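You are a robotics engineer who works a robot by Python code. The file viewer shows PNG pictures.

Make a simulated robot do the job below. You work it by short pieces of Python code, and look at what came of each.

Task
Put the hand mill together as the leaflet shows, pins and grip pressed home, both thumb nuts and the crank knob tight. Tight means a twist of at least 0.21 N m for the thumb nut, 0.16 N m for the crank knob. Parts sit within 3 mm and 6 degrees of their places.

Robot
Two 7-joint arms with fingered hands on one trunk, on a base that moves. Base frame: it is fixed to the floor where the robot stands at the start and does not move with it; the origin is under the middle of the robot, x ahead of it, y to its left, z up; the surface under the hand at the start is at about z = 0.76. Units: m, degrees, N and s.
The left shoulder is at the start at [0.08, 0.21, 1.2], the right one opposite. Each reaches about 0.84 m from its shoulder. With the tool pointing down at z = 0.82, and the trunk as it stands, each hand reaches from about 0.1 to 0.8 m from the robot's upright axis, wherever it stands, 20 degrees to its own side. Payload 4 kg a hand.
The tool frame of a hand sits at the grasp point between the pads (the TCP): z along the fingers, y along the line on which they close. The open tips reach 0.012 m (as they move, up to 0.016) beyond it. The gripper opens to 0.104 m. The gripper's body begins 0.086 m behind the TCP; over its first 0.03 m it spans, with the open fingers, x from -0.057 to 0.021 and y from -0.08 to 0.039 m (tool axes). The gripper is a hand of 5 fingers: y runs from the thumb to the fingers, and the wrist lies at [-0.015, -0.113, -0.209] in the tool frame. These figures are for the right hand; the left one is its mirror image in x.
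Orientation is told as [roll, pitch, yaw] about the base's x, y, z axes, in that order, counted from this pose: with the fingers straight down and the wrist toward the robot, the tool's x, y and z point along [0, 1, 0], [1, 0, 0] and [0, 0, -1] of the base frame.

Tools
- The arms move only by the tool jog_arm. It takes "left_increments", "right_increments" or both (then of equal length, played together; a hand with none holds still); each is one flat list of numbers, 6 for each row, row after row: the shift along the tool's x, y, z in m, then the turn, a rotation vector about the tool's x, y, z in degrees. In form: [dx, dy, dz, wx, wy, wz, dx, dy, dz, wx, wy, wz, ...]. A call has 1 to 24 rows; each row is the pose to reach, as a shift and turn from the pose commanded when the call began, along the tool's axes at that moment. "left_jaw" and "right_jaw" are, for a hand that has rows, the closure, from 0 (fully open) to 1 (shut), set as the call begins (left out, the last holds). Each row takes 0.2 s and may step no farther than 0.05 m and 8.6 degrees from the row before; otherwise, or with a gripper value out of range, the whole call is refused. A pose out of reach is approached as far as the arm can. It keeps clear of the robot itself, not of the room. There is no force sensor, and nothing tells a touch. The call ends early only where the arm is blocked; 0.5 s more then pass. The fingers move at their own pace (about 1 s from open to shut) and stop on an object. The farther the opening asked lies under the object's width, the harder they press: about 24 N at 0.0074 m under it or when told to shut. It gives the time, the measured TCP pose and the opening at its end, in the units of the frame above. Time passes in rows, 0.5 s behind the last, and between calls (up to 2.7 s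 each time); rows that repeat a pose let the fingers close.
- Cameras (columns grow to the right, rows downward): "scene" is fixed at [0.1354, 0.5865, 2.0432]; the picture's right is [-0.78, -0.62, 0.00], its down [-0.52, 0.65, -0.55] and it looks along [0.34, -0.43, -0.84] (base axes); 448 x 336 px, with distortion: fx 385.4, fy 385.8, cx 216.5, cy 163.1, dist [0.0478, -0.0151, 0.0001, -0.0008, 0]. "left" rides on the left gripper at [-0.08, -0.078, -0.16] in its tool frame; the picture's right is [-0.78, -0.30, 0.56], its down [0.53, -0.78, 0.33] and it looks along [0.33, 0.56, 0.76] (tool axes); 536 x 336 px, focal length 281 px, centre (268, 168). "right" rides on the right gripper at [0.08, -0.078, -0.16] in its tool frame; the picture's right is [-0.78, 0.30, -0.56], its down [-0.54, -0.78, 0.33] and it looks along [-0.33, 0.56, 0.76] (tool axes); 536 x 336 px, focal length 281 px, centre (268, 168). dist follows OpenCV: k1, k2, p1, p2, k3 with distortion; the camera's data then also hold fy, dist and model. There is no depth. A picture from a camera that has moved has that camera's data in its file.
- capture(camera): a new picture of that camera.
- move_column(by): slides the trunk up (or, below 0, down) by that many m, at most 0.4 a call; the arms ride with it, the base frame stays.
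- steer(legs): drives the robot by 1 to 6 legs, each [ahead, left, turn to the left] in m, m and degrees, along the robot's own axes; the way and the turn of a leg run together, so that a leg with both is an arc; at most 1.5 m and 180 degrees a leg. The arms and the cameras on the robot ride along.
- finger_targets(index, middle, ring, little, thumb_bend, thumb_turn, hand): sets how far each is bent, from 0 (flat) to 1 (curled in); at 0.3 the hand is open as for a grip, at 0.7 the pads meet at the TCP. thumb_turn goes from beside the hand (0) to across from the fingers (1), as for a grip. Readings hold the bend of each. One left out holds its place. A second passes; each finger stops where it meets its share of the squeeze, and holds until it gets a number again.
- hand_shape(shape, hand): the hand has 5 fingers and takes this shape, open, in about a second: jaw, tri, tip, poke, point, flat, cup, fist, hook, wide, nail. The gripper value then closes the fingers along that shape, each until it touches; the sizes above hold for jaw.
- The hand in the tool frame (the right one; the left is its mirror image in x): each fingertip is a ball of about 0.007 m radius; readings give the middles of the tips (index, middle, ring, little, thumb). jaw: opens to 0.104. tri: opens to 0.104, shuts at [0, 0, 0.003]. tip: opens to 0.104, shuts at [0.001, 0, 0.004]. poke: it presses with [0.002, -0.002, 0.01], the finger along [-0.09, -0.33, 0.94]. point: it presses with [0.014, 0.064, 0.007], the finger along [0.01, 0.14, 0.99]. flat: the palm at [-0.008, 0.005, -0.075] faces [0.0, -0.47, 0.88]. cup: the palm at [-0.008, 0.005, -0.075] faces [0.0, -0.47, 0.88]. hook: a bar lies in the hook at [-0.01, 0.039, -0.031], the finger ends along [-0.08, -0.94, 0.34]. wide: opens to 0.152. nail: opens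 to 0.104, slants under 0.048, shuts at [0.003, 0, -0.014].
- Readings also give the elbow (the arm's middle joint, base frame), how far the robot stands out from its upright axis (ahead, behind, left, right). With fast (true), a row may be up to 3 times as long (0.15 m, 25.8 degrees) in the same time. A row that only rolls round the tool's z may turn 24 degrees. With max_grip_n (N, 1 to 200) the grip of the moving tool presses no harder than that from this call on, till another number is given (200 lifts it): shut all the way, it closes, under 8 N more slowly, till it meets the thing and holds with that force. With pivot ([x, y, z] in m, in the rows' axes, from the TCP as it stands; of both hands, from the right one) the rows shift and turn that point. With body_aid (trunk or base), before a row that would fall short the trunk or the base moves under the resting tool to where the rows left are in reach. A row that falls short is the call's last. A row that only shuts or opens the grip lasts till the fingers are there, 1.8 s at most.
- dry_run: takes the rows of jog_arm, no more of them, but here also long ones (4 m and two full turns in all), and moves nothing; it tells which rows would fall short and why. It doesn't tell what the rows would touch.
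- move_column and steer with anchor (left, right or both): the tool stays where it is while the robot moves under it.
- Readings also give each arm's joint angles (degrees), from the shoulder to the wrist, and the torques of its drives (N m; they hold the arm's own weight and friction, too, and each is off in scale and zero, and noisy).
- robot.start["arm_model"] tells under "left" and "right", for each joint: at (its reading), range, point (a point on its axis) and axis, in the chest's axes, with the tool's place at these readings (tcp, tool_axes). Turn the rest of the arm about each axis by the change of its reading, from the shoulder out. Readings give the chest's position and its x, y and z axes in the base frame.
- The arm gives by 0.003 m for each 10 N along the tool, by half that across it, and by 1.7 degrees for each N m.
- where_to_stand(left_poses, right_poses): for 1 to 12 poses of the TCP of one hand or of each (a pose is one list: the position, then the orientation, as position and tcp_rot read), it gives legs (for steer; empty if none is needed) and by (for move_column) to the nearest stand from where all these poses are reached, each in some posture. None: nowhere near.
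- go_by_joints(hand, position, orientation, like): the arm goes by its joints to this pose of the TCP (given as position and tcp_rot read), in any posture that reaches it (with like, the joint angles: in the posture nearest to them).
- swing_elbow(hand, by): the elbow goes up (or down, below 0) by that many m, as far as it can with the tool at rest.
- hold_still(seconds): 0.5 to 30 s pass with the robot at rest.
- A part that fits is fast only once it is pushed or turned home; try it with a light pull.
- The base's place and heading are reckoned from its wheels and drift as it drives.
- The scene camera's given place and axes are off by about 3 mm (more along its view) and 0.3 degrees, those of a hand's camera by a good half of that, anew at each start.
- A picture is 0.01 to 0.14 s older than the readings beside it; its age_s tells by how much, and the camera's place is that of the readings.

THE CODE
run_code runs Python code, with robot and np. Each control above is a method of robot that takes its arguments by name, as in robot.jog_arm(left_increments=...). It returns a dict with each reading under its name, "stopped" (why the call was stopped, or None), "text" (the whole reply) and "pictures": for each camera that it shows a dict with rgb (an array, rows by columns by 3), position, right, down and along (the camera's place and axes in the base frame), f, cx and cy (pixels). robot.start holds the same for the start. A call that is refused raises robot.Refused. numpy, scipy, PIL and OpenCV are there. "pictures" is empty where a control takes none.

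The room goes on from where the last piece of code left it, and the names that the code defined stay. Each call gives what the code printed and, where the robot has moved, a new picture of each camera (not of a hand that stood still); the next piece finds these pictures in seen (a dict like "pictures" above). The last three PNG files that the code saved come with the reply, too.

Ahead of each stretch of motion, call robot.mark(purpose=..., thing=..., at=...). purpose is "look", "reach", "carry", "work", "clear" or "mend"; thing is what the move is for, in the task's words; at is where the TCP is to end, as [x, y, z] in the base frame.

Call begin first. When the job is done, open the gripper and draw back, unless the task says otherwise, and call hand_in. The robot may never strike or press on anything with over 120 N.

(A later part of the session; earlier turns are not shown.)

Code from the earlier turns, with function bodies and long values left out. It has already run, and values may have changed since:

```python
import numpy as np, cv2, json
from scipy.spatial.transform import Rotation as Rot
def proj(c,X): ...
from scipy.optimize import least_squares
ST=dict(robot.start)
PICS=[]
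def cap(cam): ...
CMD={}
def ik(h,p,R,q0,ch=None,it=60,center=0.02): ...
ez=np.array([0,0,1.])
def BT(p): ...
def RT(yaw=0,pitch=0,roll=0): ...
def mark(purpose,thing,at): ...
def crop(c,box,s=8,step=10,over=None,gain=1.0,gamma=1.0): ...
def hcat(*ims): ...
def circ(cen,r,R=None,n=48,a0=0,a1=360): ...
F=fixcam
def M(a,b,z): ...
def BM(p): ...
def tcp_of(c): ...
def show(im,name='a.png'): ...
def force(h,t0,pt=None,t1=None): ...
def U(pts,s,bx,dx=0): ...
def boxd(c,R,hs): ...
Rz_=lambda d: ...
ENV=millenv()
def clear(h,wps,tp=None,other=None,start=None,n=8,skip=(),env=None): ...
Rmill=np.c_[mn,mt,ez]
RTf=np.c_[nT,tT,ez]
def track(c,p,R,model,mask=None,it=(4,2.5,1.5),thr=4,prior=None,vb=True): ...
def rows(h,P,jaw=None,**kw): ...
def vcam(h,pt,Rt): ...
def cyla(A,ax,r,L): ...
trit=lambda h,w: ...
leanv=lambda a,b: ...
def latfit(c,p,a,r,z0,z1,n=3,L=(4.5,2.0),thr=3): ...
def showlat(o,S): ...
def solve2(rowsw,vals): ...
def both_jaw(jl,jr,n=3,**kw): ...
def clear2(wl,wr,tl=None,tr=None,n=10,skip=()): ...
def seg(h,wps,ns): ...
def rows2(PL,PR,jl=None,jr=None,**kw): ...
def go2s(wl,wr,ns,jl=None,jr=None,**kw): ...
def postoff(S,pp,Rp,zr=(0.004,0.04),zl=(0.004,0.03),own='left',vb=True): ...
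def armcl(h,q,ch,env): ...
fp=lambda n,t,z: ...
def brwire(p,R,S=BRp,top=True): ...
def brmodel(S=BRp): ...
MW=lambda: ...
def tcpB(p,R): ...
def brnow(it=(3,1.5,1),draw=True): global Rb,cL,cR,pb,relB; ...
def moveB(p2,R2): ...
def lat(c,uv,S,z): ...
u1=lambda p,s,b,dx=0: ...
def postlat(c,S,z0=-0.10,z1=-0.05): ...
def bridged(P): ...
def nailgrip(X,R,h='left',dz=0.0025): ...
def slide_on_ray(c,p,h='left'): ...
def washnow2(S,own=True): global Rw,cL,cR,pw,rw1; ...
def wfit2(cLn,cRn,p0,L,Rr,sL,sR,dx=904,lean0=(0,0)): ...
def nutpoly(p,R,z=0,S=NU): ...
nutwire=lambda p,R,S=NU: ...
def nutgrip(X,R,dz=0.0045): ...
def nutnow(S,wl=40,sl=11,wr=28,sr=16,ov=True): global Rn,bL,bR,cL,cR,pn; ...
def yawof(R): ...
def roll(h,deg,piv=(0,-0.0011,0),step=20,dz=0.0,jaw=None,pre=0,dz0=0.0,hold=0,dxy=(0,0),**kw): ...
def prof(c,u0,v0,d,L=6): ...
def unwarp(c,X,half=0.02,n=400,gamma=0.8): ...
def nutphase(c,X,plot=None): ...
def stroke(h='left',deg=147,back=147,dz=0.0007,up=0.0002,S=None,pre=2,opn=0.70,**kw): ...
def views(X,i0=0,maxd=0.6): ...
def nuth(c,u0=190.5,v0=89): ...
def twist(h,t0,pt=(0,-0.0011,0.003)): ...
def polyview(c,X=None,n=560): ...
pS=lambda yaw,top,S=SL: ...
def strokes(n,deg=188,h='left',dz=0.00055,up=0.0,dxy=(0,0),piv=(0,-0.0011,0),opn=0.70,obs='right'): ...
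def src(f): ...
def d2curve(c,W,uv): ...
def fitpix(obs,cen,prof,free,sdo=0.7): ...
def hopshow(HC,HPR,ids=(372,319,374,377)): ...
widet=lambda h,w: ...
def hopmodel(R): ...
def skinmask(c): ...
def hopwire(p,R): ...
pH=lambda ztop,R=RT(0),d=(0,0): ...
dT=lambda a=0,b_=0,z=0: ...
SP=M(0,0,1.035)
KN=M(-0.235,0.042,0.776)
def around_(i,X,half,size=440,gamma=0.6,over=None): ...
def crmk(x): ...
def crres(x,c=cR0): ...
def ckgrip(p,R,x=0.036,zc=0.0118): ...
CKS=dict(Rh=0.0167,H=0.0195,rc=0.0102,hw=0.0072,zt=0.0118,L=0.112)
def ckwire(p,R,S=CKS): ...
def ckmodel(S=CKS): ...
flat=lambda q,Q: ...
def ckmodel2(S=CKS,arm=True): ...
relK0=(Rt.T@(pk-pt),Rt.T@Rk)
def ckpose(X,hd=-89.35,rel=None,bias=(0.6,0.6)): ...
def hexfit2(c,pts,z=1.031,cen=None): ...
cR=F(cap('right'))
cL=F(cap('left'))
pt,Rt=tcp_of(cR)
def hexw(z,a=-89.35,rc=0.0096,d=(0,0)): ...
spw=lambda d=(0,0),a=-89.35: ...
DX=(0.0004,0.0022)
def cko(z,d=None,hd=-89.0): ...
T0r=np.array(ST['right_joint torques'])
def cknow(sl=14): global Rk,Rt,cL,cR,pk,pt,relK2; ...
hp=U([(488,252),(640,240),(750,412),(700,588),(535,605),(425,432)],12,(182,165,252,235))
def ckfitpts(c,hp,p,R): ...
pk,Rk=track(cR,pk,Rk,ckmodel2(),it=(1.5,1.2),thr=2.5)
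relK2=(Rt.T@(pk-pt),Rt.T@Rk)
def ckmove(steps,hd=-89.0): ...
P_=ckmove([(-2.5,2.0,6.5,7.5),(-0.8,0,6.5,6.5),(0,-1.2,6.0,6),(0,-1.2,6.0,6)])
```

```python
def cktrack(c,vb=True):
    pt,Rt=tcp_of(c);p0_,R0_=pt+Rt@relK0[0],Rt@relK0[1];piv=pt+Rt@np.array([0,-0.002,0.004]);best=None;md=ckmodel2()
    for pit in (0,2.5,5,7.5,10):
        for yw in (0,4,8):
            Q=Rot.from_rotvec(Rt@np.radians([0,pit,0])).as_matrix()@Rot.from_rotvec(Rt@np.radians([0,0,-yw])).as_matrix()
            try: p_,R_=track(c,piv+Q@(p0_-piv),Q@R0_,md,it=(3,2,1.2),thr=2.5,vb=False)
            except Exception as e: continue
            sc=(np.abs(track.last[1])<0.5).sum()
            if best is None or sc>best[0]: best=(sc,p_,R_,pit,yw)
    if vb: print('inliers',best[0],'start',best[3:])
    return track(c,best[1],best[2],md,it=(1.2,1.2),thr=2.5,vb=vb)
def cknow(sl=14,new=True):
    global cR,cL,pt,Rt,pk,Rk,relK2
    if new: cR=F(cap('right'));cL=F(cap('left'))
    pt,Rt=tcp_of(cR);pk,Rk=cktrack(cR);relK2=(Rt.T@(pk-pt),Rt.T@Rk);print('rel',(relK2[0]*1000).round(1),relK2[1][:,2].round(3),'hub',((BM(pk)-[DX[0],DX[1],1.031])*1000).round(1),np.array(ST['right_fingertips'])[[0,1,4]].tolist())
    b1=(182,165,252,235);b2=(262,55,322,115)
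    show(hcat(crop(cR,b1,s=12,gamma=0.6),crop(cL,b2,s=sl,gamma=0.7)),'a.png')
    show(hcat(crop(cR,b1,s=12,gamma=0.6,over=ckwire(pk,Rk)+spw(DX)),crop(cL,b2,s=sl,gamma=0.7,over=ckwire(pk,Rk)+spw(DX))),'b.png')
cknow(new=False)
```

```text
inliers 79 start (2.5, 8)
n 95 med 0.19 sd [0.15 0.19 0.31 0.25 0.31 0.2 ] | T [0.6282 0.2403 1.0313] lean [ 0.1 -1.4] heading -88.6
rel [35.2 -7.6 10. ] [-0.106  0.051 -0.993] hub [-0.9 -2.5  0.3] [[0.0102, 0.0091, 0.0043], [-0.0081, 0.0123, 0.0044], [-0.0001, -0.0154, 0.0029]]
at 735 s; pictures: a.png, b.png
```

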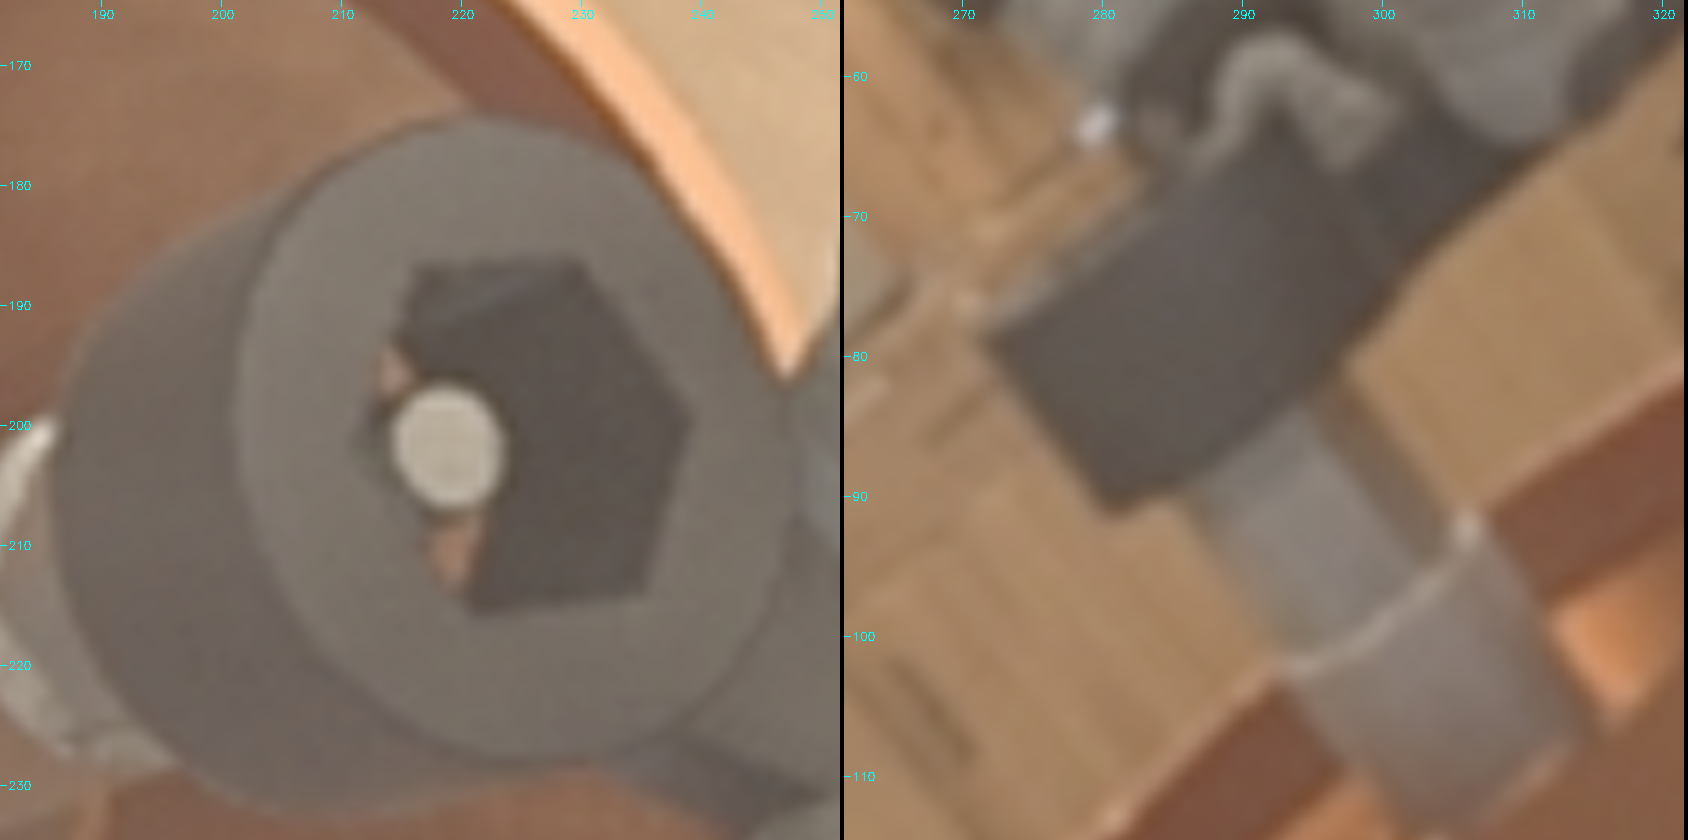

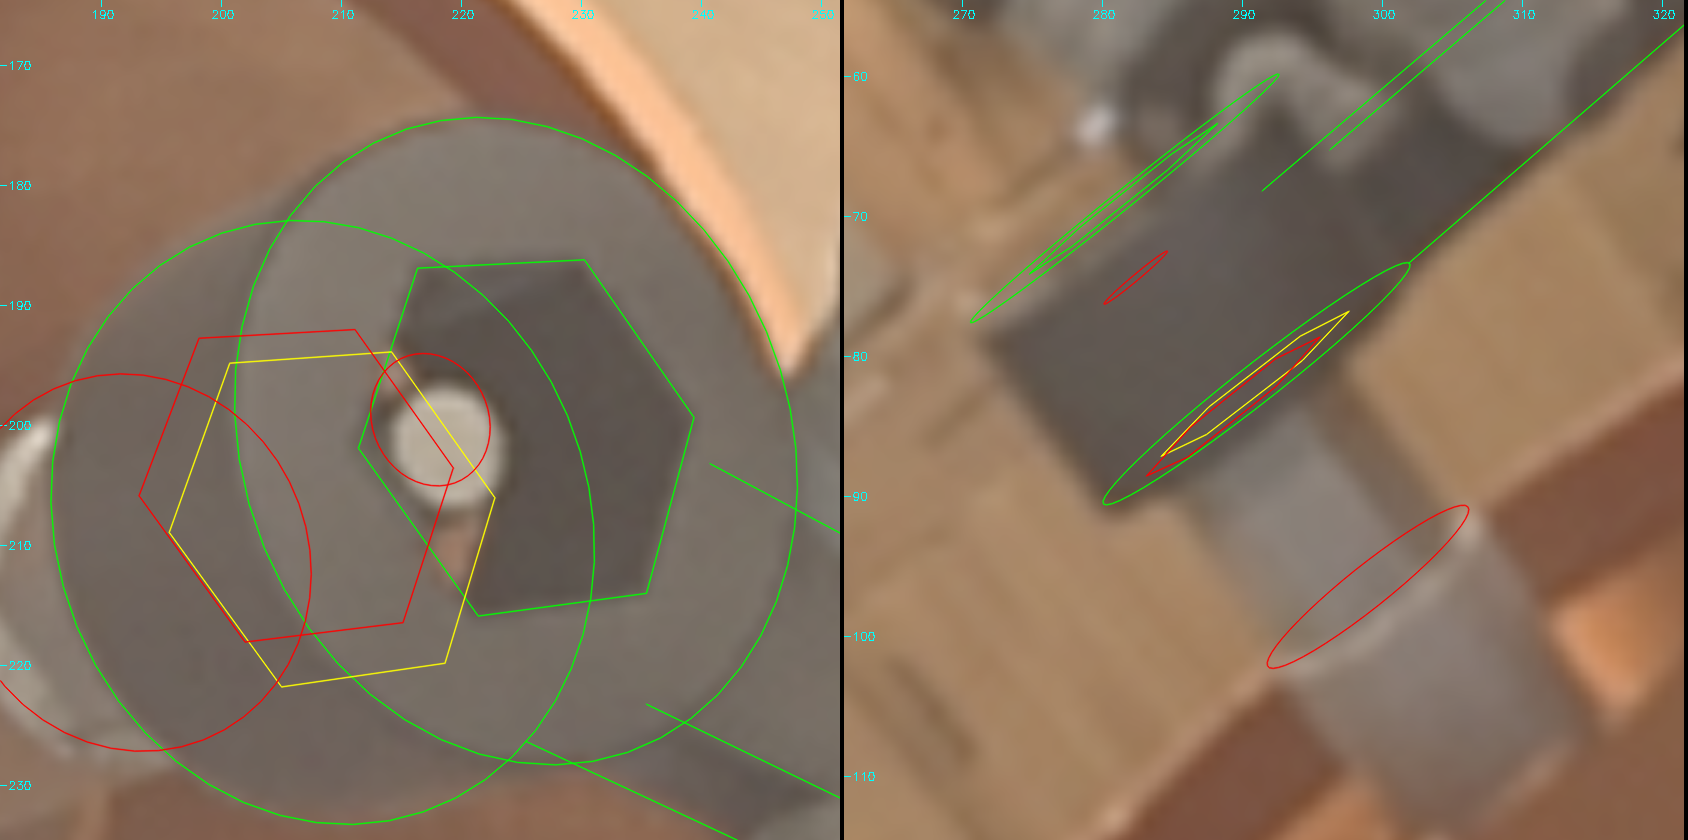

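```python
p0,R0=CMD['right']
mark('carry','crank',M(0,-0.034,1.024))
rows('right',[(p0+dT(a_*1e-3,b_*1e-3,z_*1e-3),R0) for a_,b_,z_ in ((0,0,-1.2),(0,0.8,-1.8),(0,1.6,-2.0),(0,2.4,-2.4),(0,2.8,-3.0))])
print(force('right',T0r));cknow()
```

```text
right T [0.633  0.2076 1.0418] w 0.0074 err [-0.3 -1.1  0.7] stopped None t 736.0
(array([ 0.2,  1.4, -0.3]), array([ 1.6, -0.3,  1.1,  0.3,  0.1, -0.1,  0.1]))
pic 432 right
pic 433 left
inliers 77 start (7.5, 4)
n 96 med 0.19 sd [0.15 0.2  0.34 0.26 0.31 0.21] | T [0.6276 0.2427 1.0296] lean [-0.1 -2. ] heading -88.2
rel [35.3 -7.9  9.5] [-0.118  0.047 -0.992] hub [-1.5 -0.2 -1.4] [[0.0102, 0.0091, 0.0043], [-0.0081, 0.0123, 0.0044], [-0.0015, -0.0157, 0.0038]]
at 736 s; pictures: scene, a.png, b.png
```

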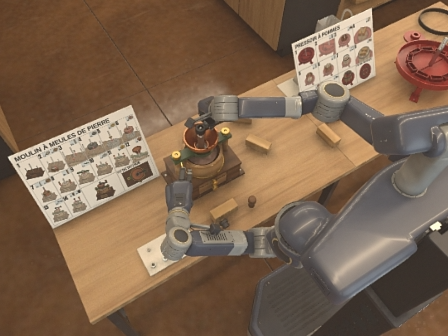

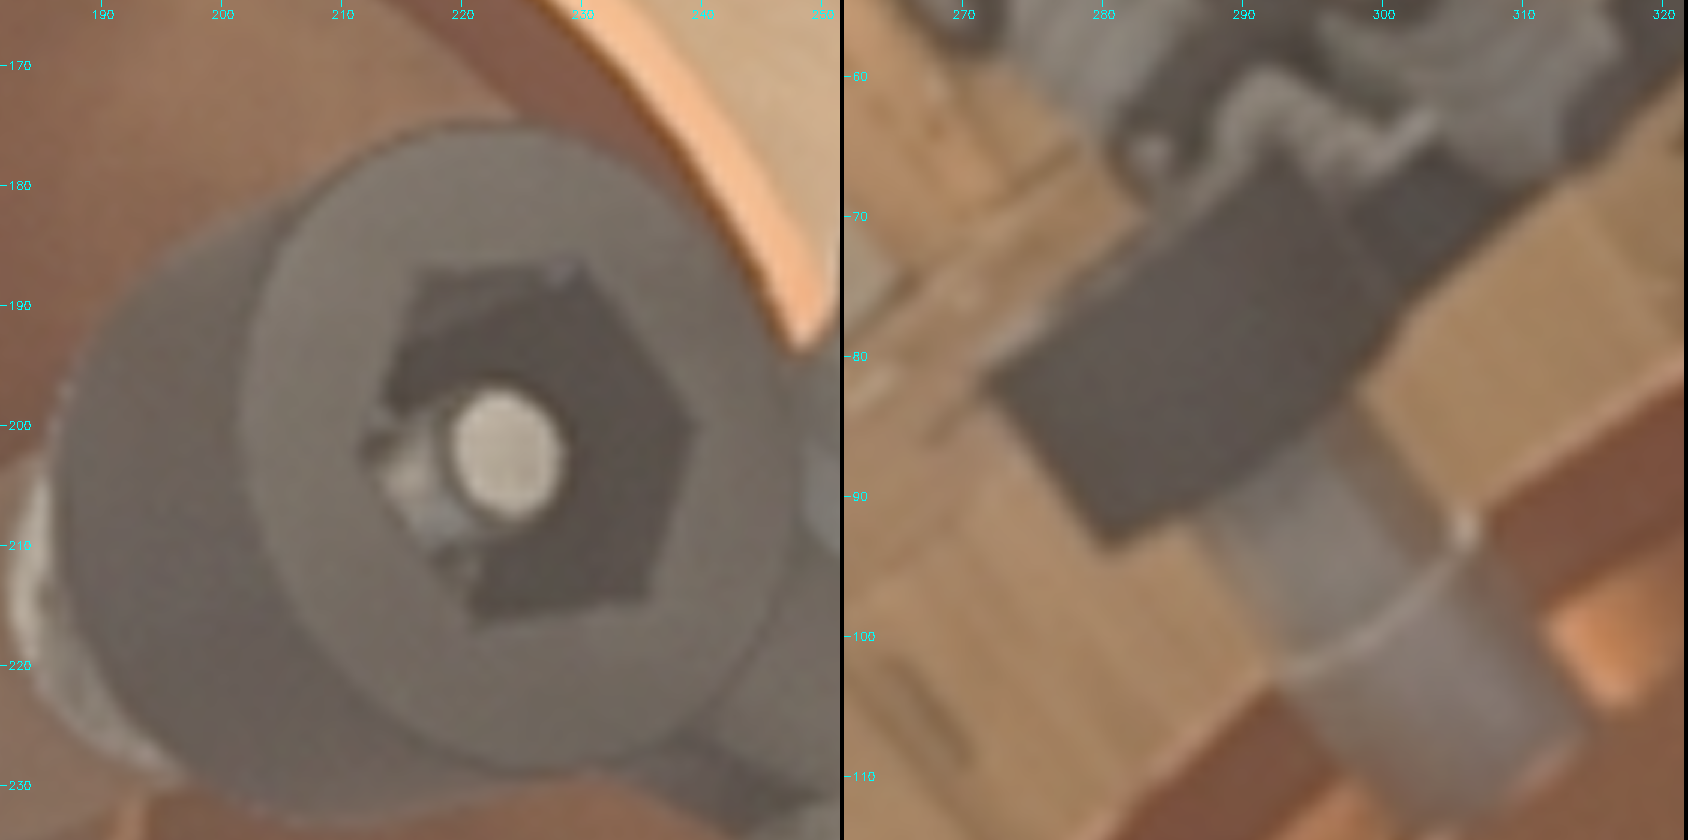

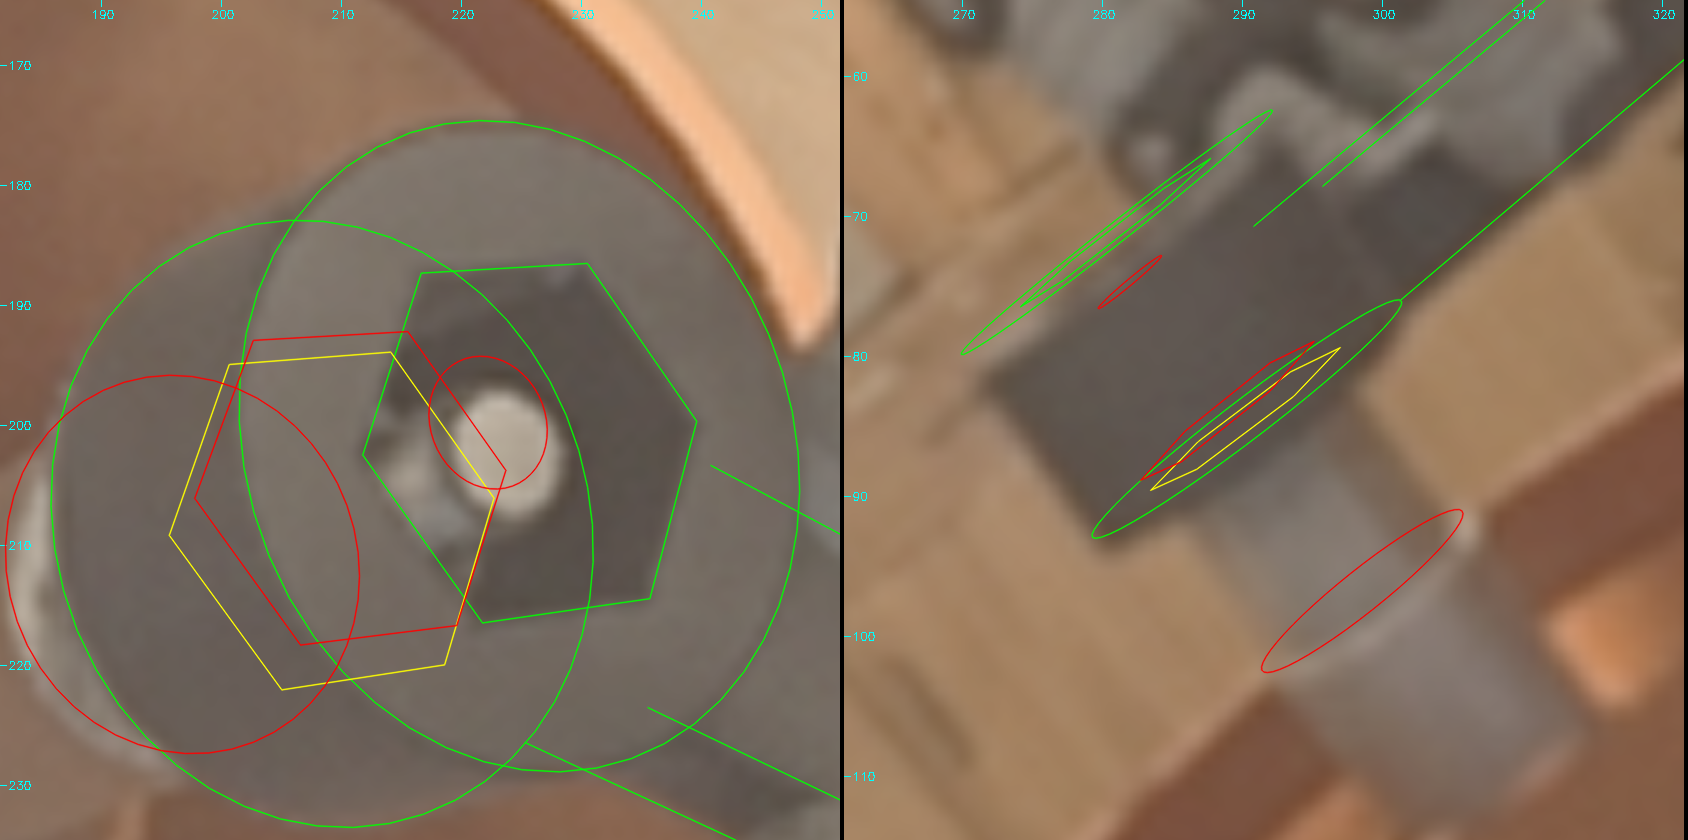

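```python
p0,R0=CMD['right']
rows('right',[(p0+dT(0,-0.0003,-z_*1e-3),R0) for z_ in (1.5,3.2,5,7)])
print(force('right',T0r));cknow()
```

```text
right T [0.6318 0.2084 1.0342] w 0.0074 err [-1.5  0.   0.1] stopped None t 737.3
(array([0.6, 0.8, 0. ]), array([ 0.4, -0.2,  0.7, -0.2,  0. , -0. ,  0. ]))
pic 434 right
pic 435 left
inliers 81 start (5, 4)
n 100 med 0.29 sd [0.14 0.2  0.32 0.27 0.33 0.2 ] | T [0.6285 0.2434 1.0214] lean [-0.8 -3.1] heading -88.2
rel [35.6 -7.3 10. ] [-0.137  0.035 -0.99 ] hub [-0.6  0.5 -9.6] [[0.0102, 0.0091, 0.0043], [-0.0081, 0.0123, 0.0044], [0.0004, -0.0152, 0.0044]]
at 737 s; pictures: scene, right, a.png, b.png
```

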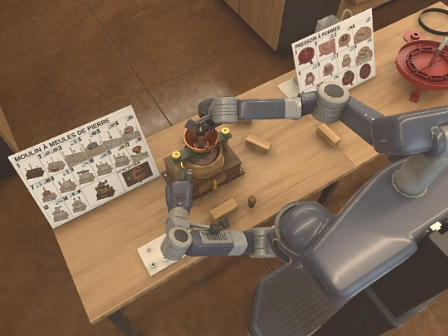

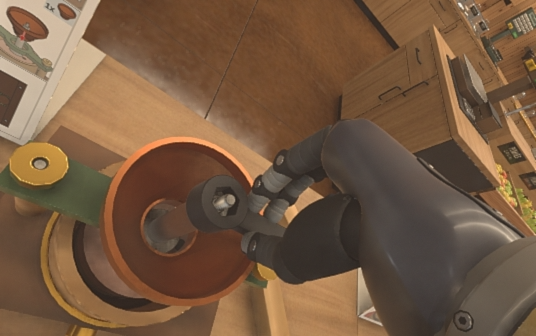

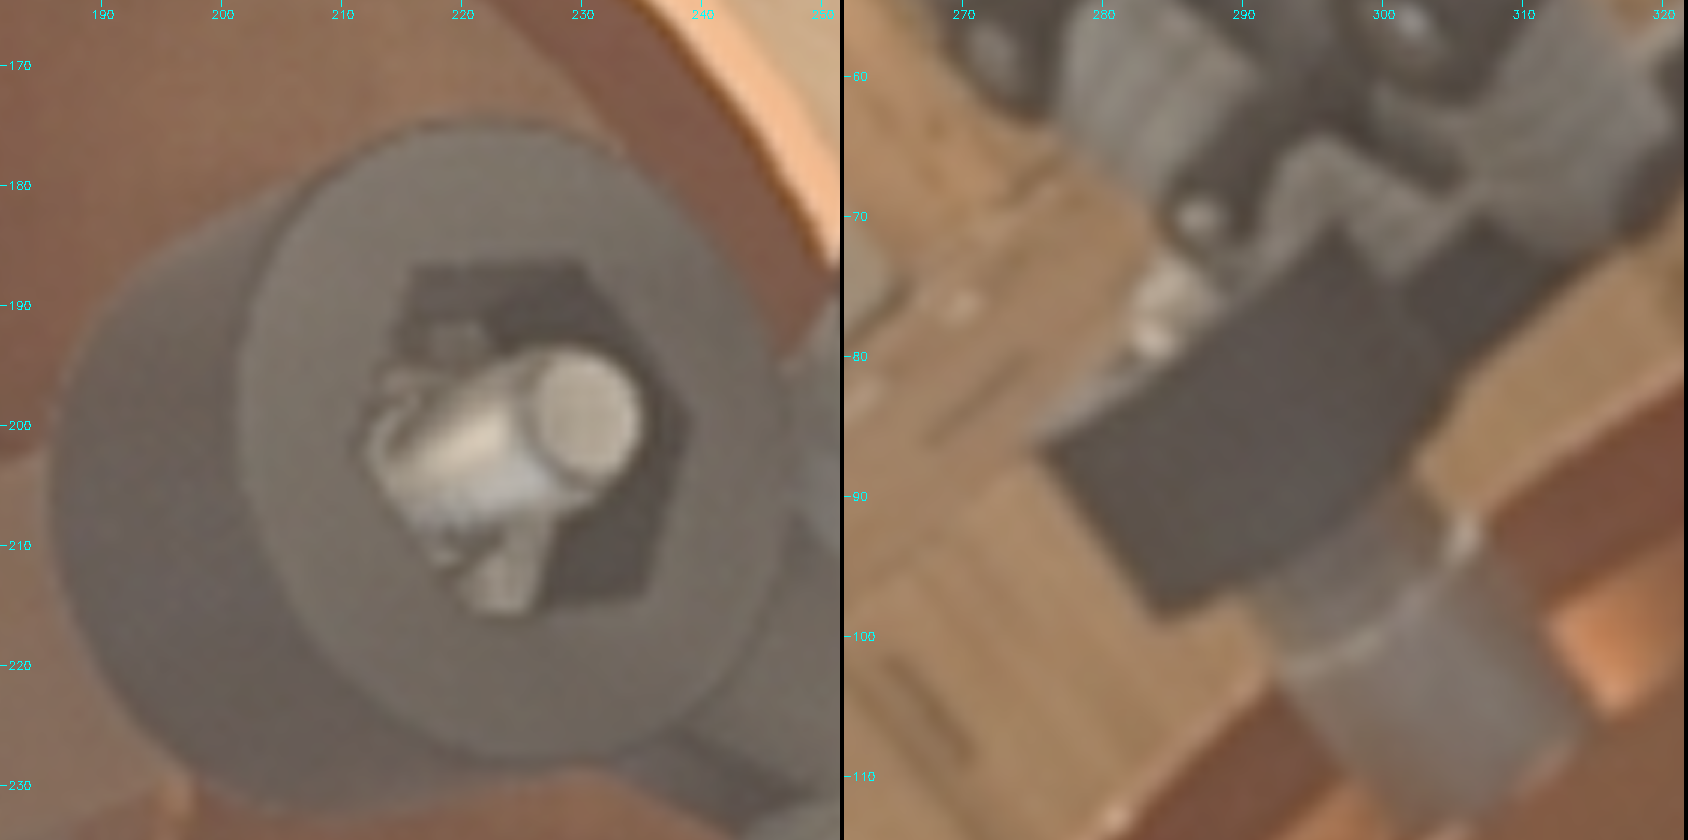

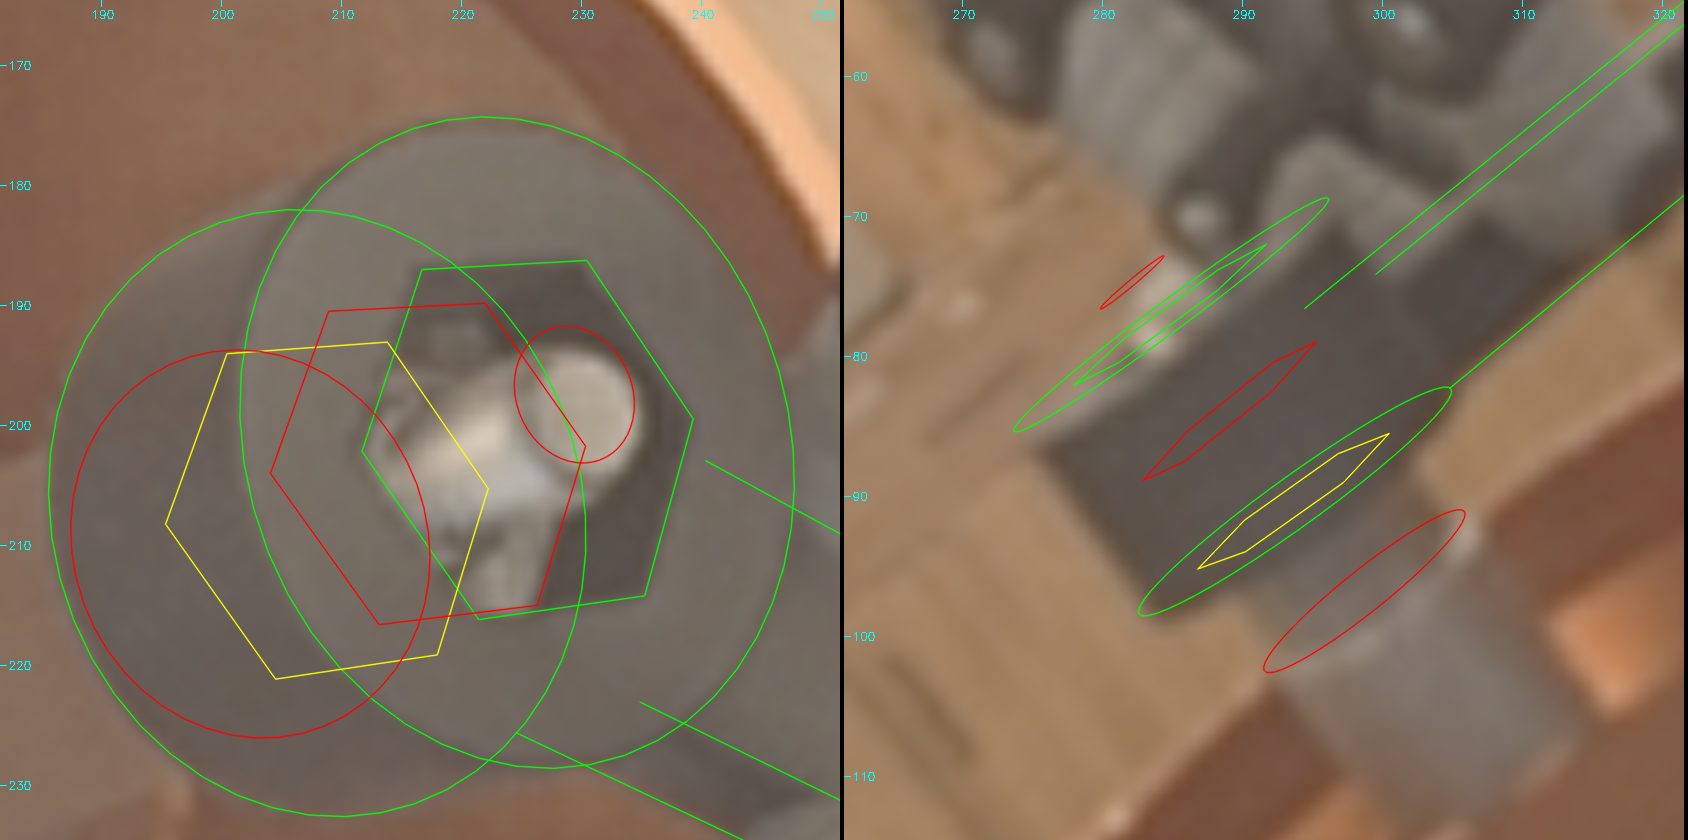

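```python
p0,R0=CMD['right'];Q=Rot.from_rotvec(dT(-np.radians(1.2),0,0)).as_matrix()
P_=[]
for k_,z_ in enumerate((2,4.5,7,9.5,11.5)):
    Qk=Rot.from_rotvec(dT(-np.radians(1.2)*min(1,(k_+1)/3),0,0)).as_matrix();P_.append((pk+Qk@(p0-pk)-z_*1e-3*ez,Qk@R0))
print(BT(P_[-1][1]@R0.T@Rk[:,2]),BT(Rk[:,2]))
rows('right',P_)
print(force('right',T0r));cknow()
```

```text
[-0.0147 -0.0333  0.9993] [-0.0147 -0.0542  0.9984]
right T [0.6324 0.2085 1.0285] w 0.0074 err [-0.9 -0.1  5.1] stopped None t 738.6
(array([ 3.2,  1.3, -8.7]), array([ 0.9,  0. ,  0.6, -0. ,  0.1,  0. ,  0. ]))
pic 436 right
pic 437 left
inliers 68 start (2.5, 4)
n 93 med 0.31 sd [0.15 0.21 0.36 0.24 0.3  0.22] | T [0.6289 0.2425 1.0153] lean [ 0.6 -2.6] heading -88.6
rel [35.3 -7.   9.6] [-0.141  0.06  -0.988] hub [ -0.2  -0.3 -15.7] [[0.0102, 0.0091, 0.0043], [-0.0081, 0.0123, 0.0044], [0.0004, -0.0152, 0.0044]]
at 739 s; pictures: scene, right, a.png, b.png
```

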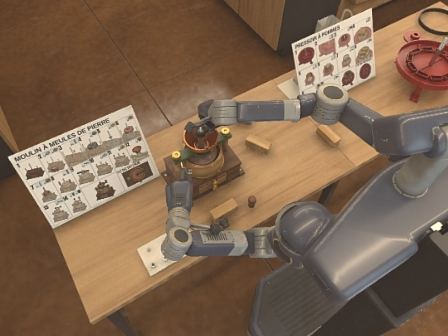

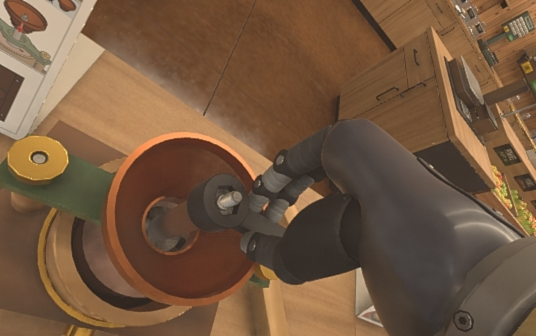

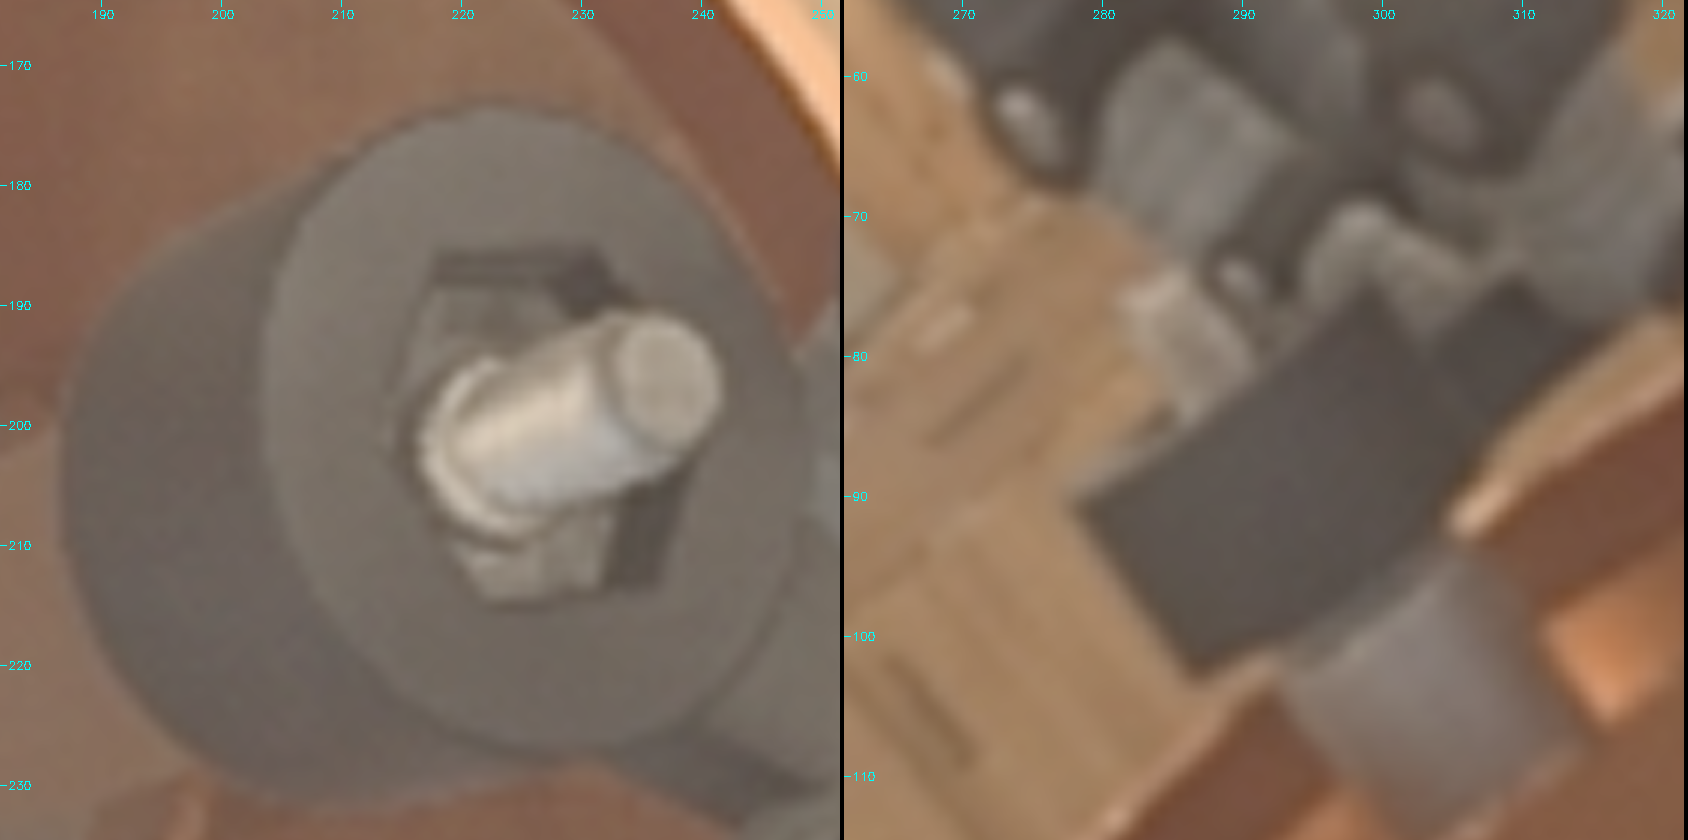

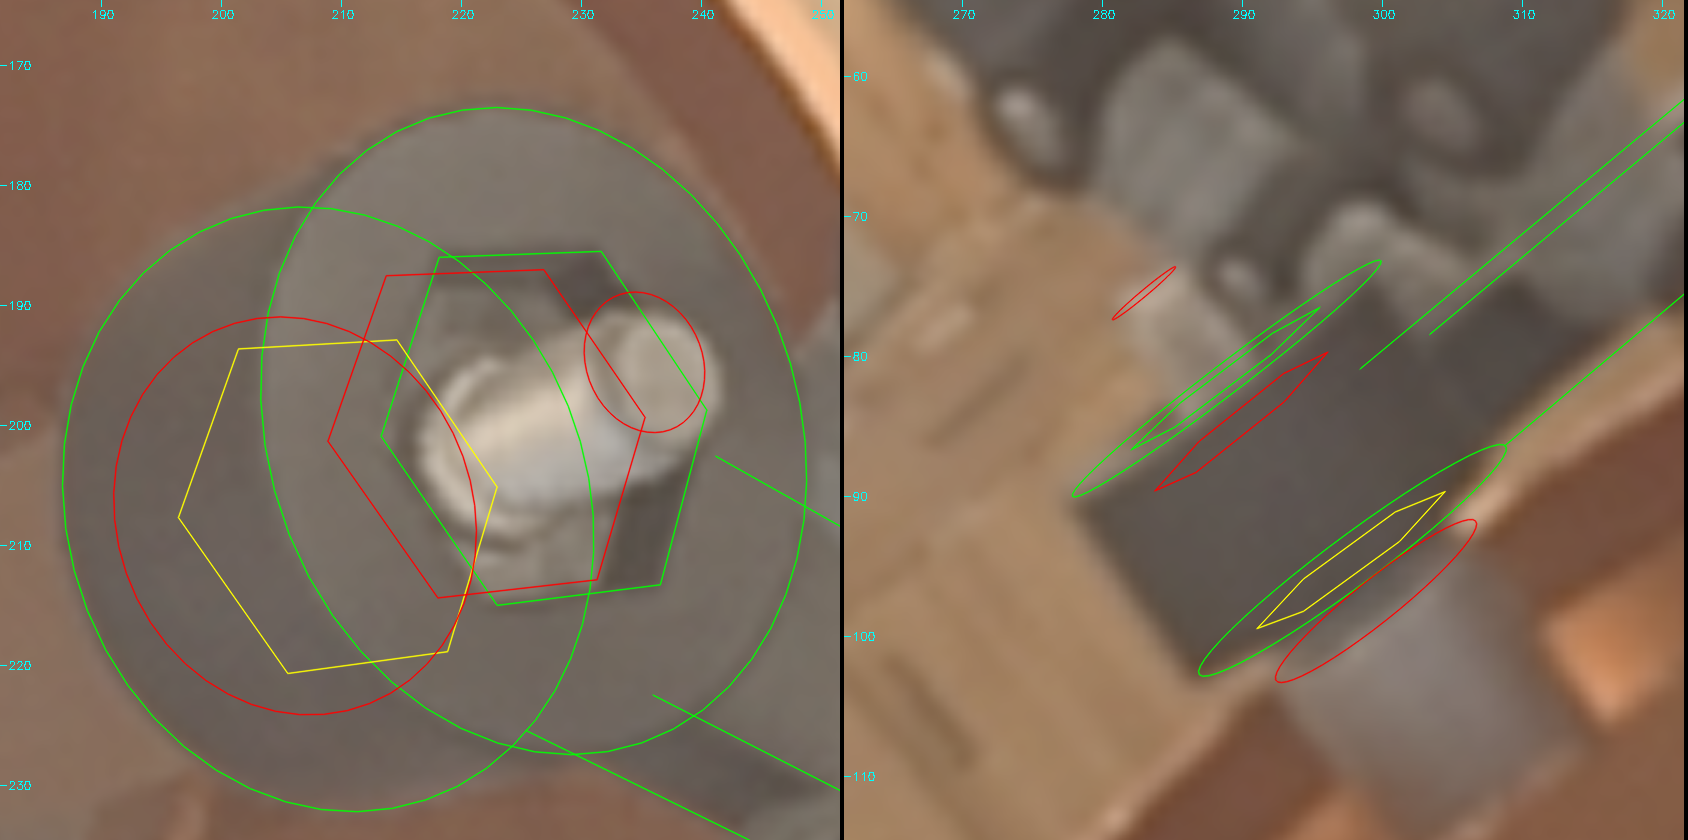

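```python
p0,R0=CMD['right'];pad=p0+R0@np.array([0,-0.002,0.004]);P_=[]
for ang,z_ in ((1.5,2.5),(4,4),(6.5,3.8),(7.5,2.6),(7.5,1.4),(7.5,0.3),(7.0,-0.5)):
    Qk=Rot.from_rotvec(dT(-np.radians(ang),0,0)).as_matrix();P_.append((pad+Qk@(p0-pad)+z_*1e-3*ez+dT(-0.0005,0,0),Qk@R0))
clear('right',P_[-1:],tp=trit('right',0.009),skip=('crank',))
rows('right',P_)
print(force('right',T0r));cknow()
```

```text
right {'hopper': (9, np.float64(1.0), 19), 'sleeve': (12, np.float64(1.0), 50), 'spindle': (17, np.float64(1.0), 49)}
right T [0.633  0.2098 1.0237] w 0.0074 err [0.2 0.7 0.9] stopped None t 740.4
(array([-0.6,  0.5, -5.1]), array([ 1.2,  0.1,  1.3, -0.2,  0.1,  0. , -0. ]))
pic 438 right
pic 439 left
inliers 78 start (10, 4)
n 87 med 0.18 sd [0.13 0.23 0.32 0.24 0.26 0.26] | T [0.6302 0.2417 1.0067] lean [ 1.6 -3.4] heading -87.8
rel [35.4 -5.7  9.3] [-0.279  0.09  -0.956] hub [  1.1  -1.2 -24.3] [[0.0102, 0.0091, 0.0043], [-0.0081, 0.0123, 0.0044], [0.0016, -0.0155, 0.0041]]
at 740 s; pictures: scene, right, a.png, b.png
```

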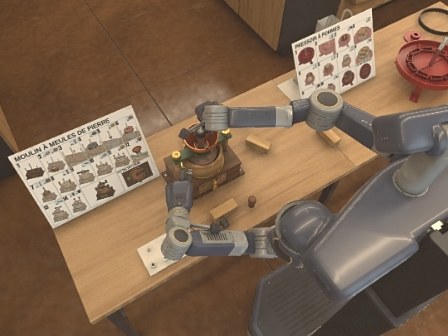

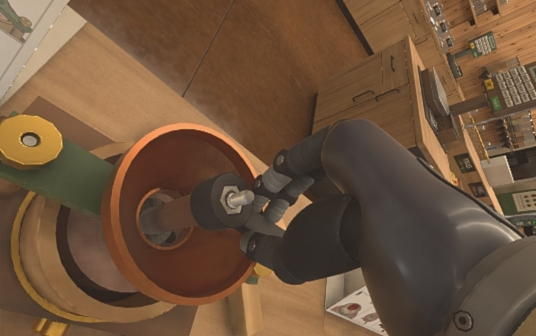

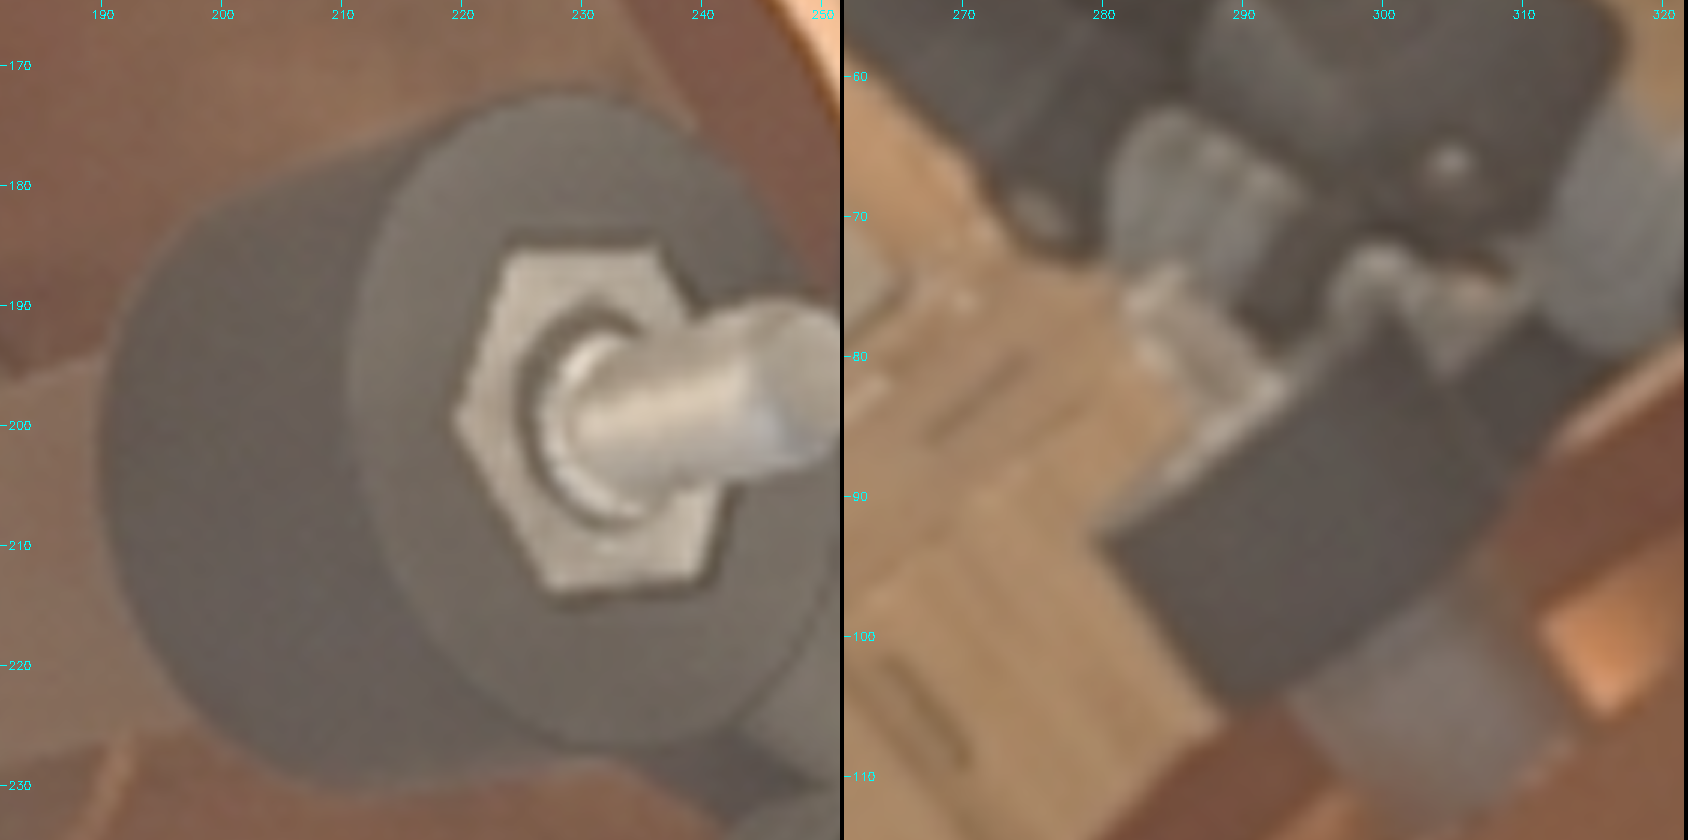

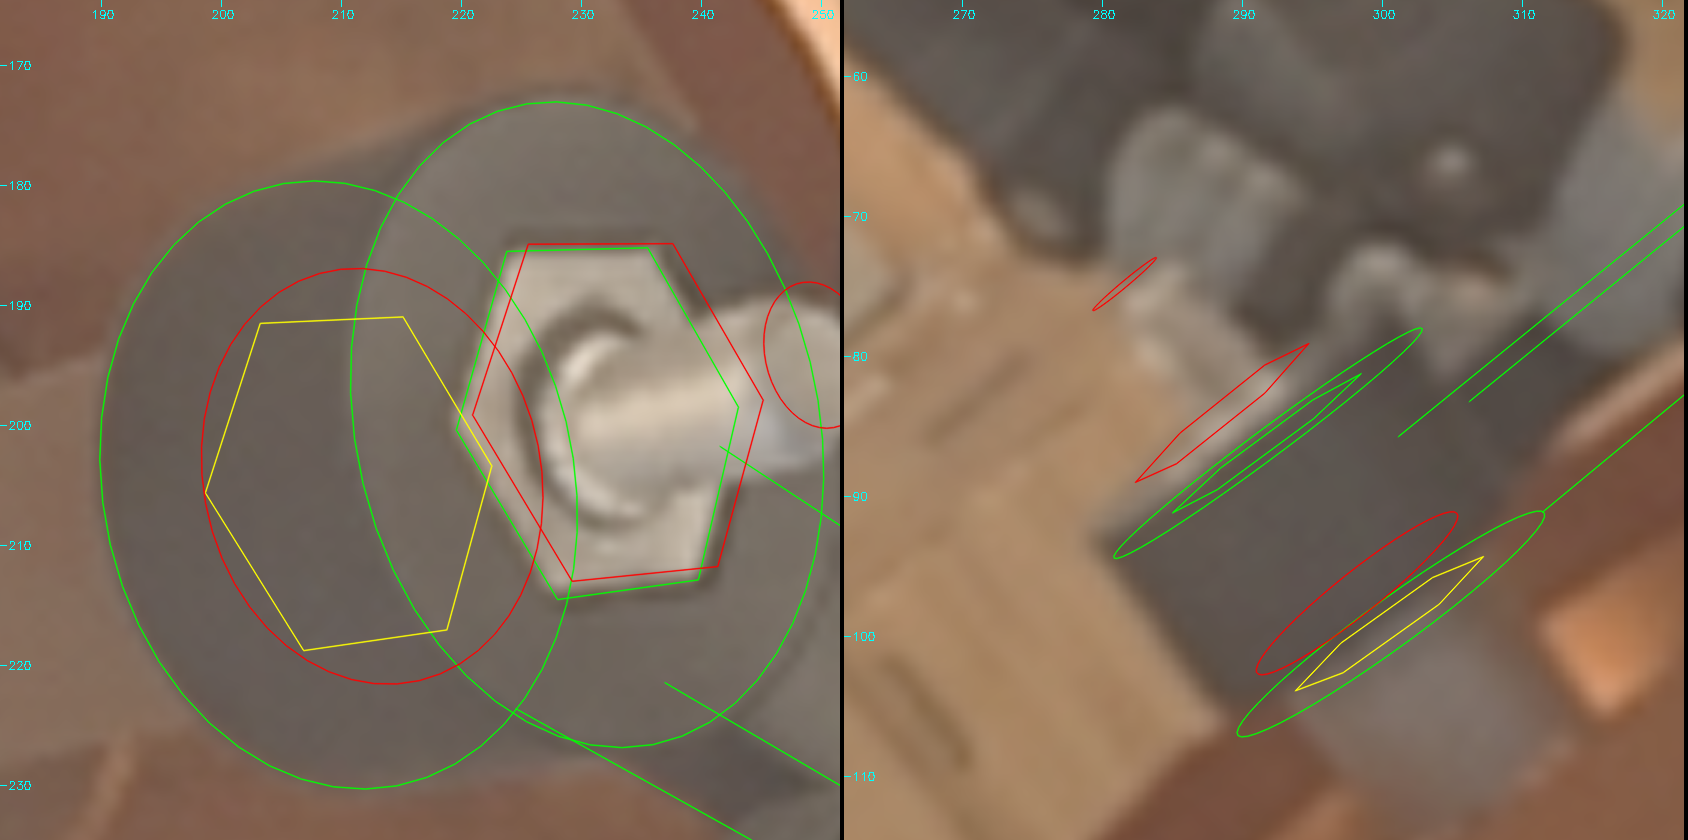

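```python
ENV['crank']=boxd(M(0,-0.062,1.016),Rmill,np.array([0.0072,0.05,0.007]));ENV['hub']=cyla(M(0,0,1.011),ez,0.0167,0.02);ENV['cpeg']=cyla(M(0,-0.104,1.02),ez,0.004,0.025)
for P_,yy,pp in ((M(-0.03,-0.27,1.0),50,-38),(M(-0.06,-0.24,1.0),45,-38),(M(-0.08,-0.22,1.01),40,-40),(M(-0.08,-0.22,1.01),50,-44),(M(-0.10,-0.20,1.01),35,-40)):
    c=vcam('right',P_,RT(yy,pp));d_=BM(c['position'])-BM(SP);print(yy,pp,'cam',BM(c['position']).round(3),'az',round(np.degrees(np.arctan2(d_[1],d_[0]))),'el',round(np.degrees(np.arcsin(d_[2]/np.linalg.norm(d_)))),'dist',np.linalg.norm(d_).round(2),'px',proj(c,np.array([SP,M(0,-0.104,1.04)])).round().tolist(),end=' ')
    r_=ik('right',P_,RT(yy,pp),ST['right_joint angles']);print(np.round(r_[0]),round(r_[1],1))
    for ly in (90,45,0): clear('right',[(P_,RT(yy,pp))],start=(P_+0.001,RT(yy,pp)),other=(M(0,0,1.06),RT(ly)),tp=trit('right',0.04))
# knob model
b325=(435,39,603,207)
print(around_(325,KN,0.045).shape)
show(hcat(crop(PICS[325],(450,75,536,160),s=10,gamma=0.6),crop(PICS[399],(470,55,536,115),s=13,gamma=0.6)),'a.png')
```

```text
50 -38 cam [-0.195 -0.339  1.078] az -120 el 6 dist 0.39 px [[163.0, 30.0], [208.0, 69.0]] [ 52.  42. -66.  94.  81. -44. -41.] 0.0
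right {}
right {}
right {}
45 -38 cam [-0.23  -0.295  1.078] az -128 el 7 dist 0.38 px [[178.0, 43.0], [232.0, 89.0]] [ 58.  67. -99. 105.  50. -13.  16.] 0.0
right {}
right {}
right {}
40 -40 cam [-0.256 -0.261  1.082] az -134 el 7 dist 0.37 px [[177.0, 61.0], [237.0, 110.0]] [ 59.  59. -98. 112.  20. -23.  40.] 0.0
right {}
right {}
right {}
50 -44 cam [-0.25  -0.295  1.071] az -130 el 5 dist 0.39 px [[198.0, 90.0], [249.0, 130.0]] [  59.   70. -105.  106.   25.   -2.   41.] 0.0
right {}
right {}
right {}
35 -40 cam [-0.279 -0.226  1.082] az -141 el 8 dist 0.36 px [[184.0, 68.0], [249.0, 119.0]] [ 56.  53. -99. 118.   3. -35.  52.] 0.0
right {}
right {}
right {}
(830, 830, 3)
at 740 s; pictures: a.png
```

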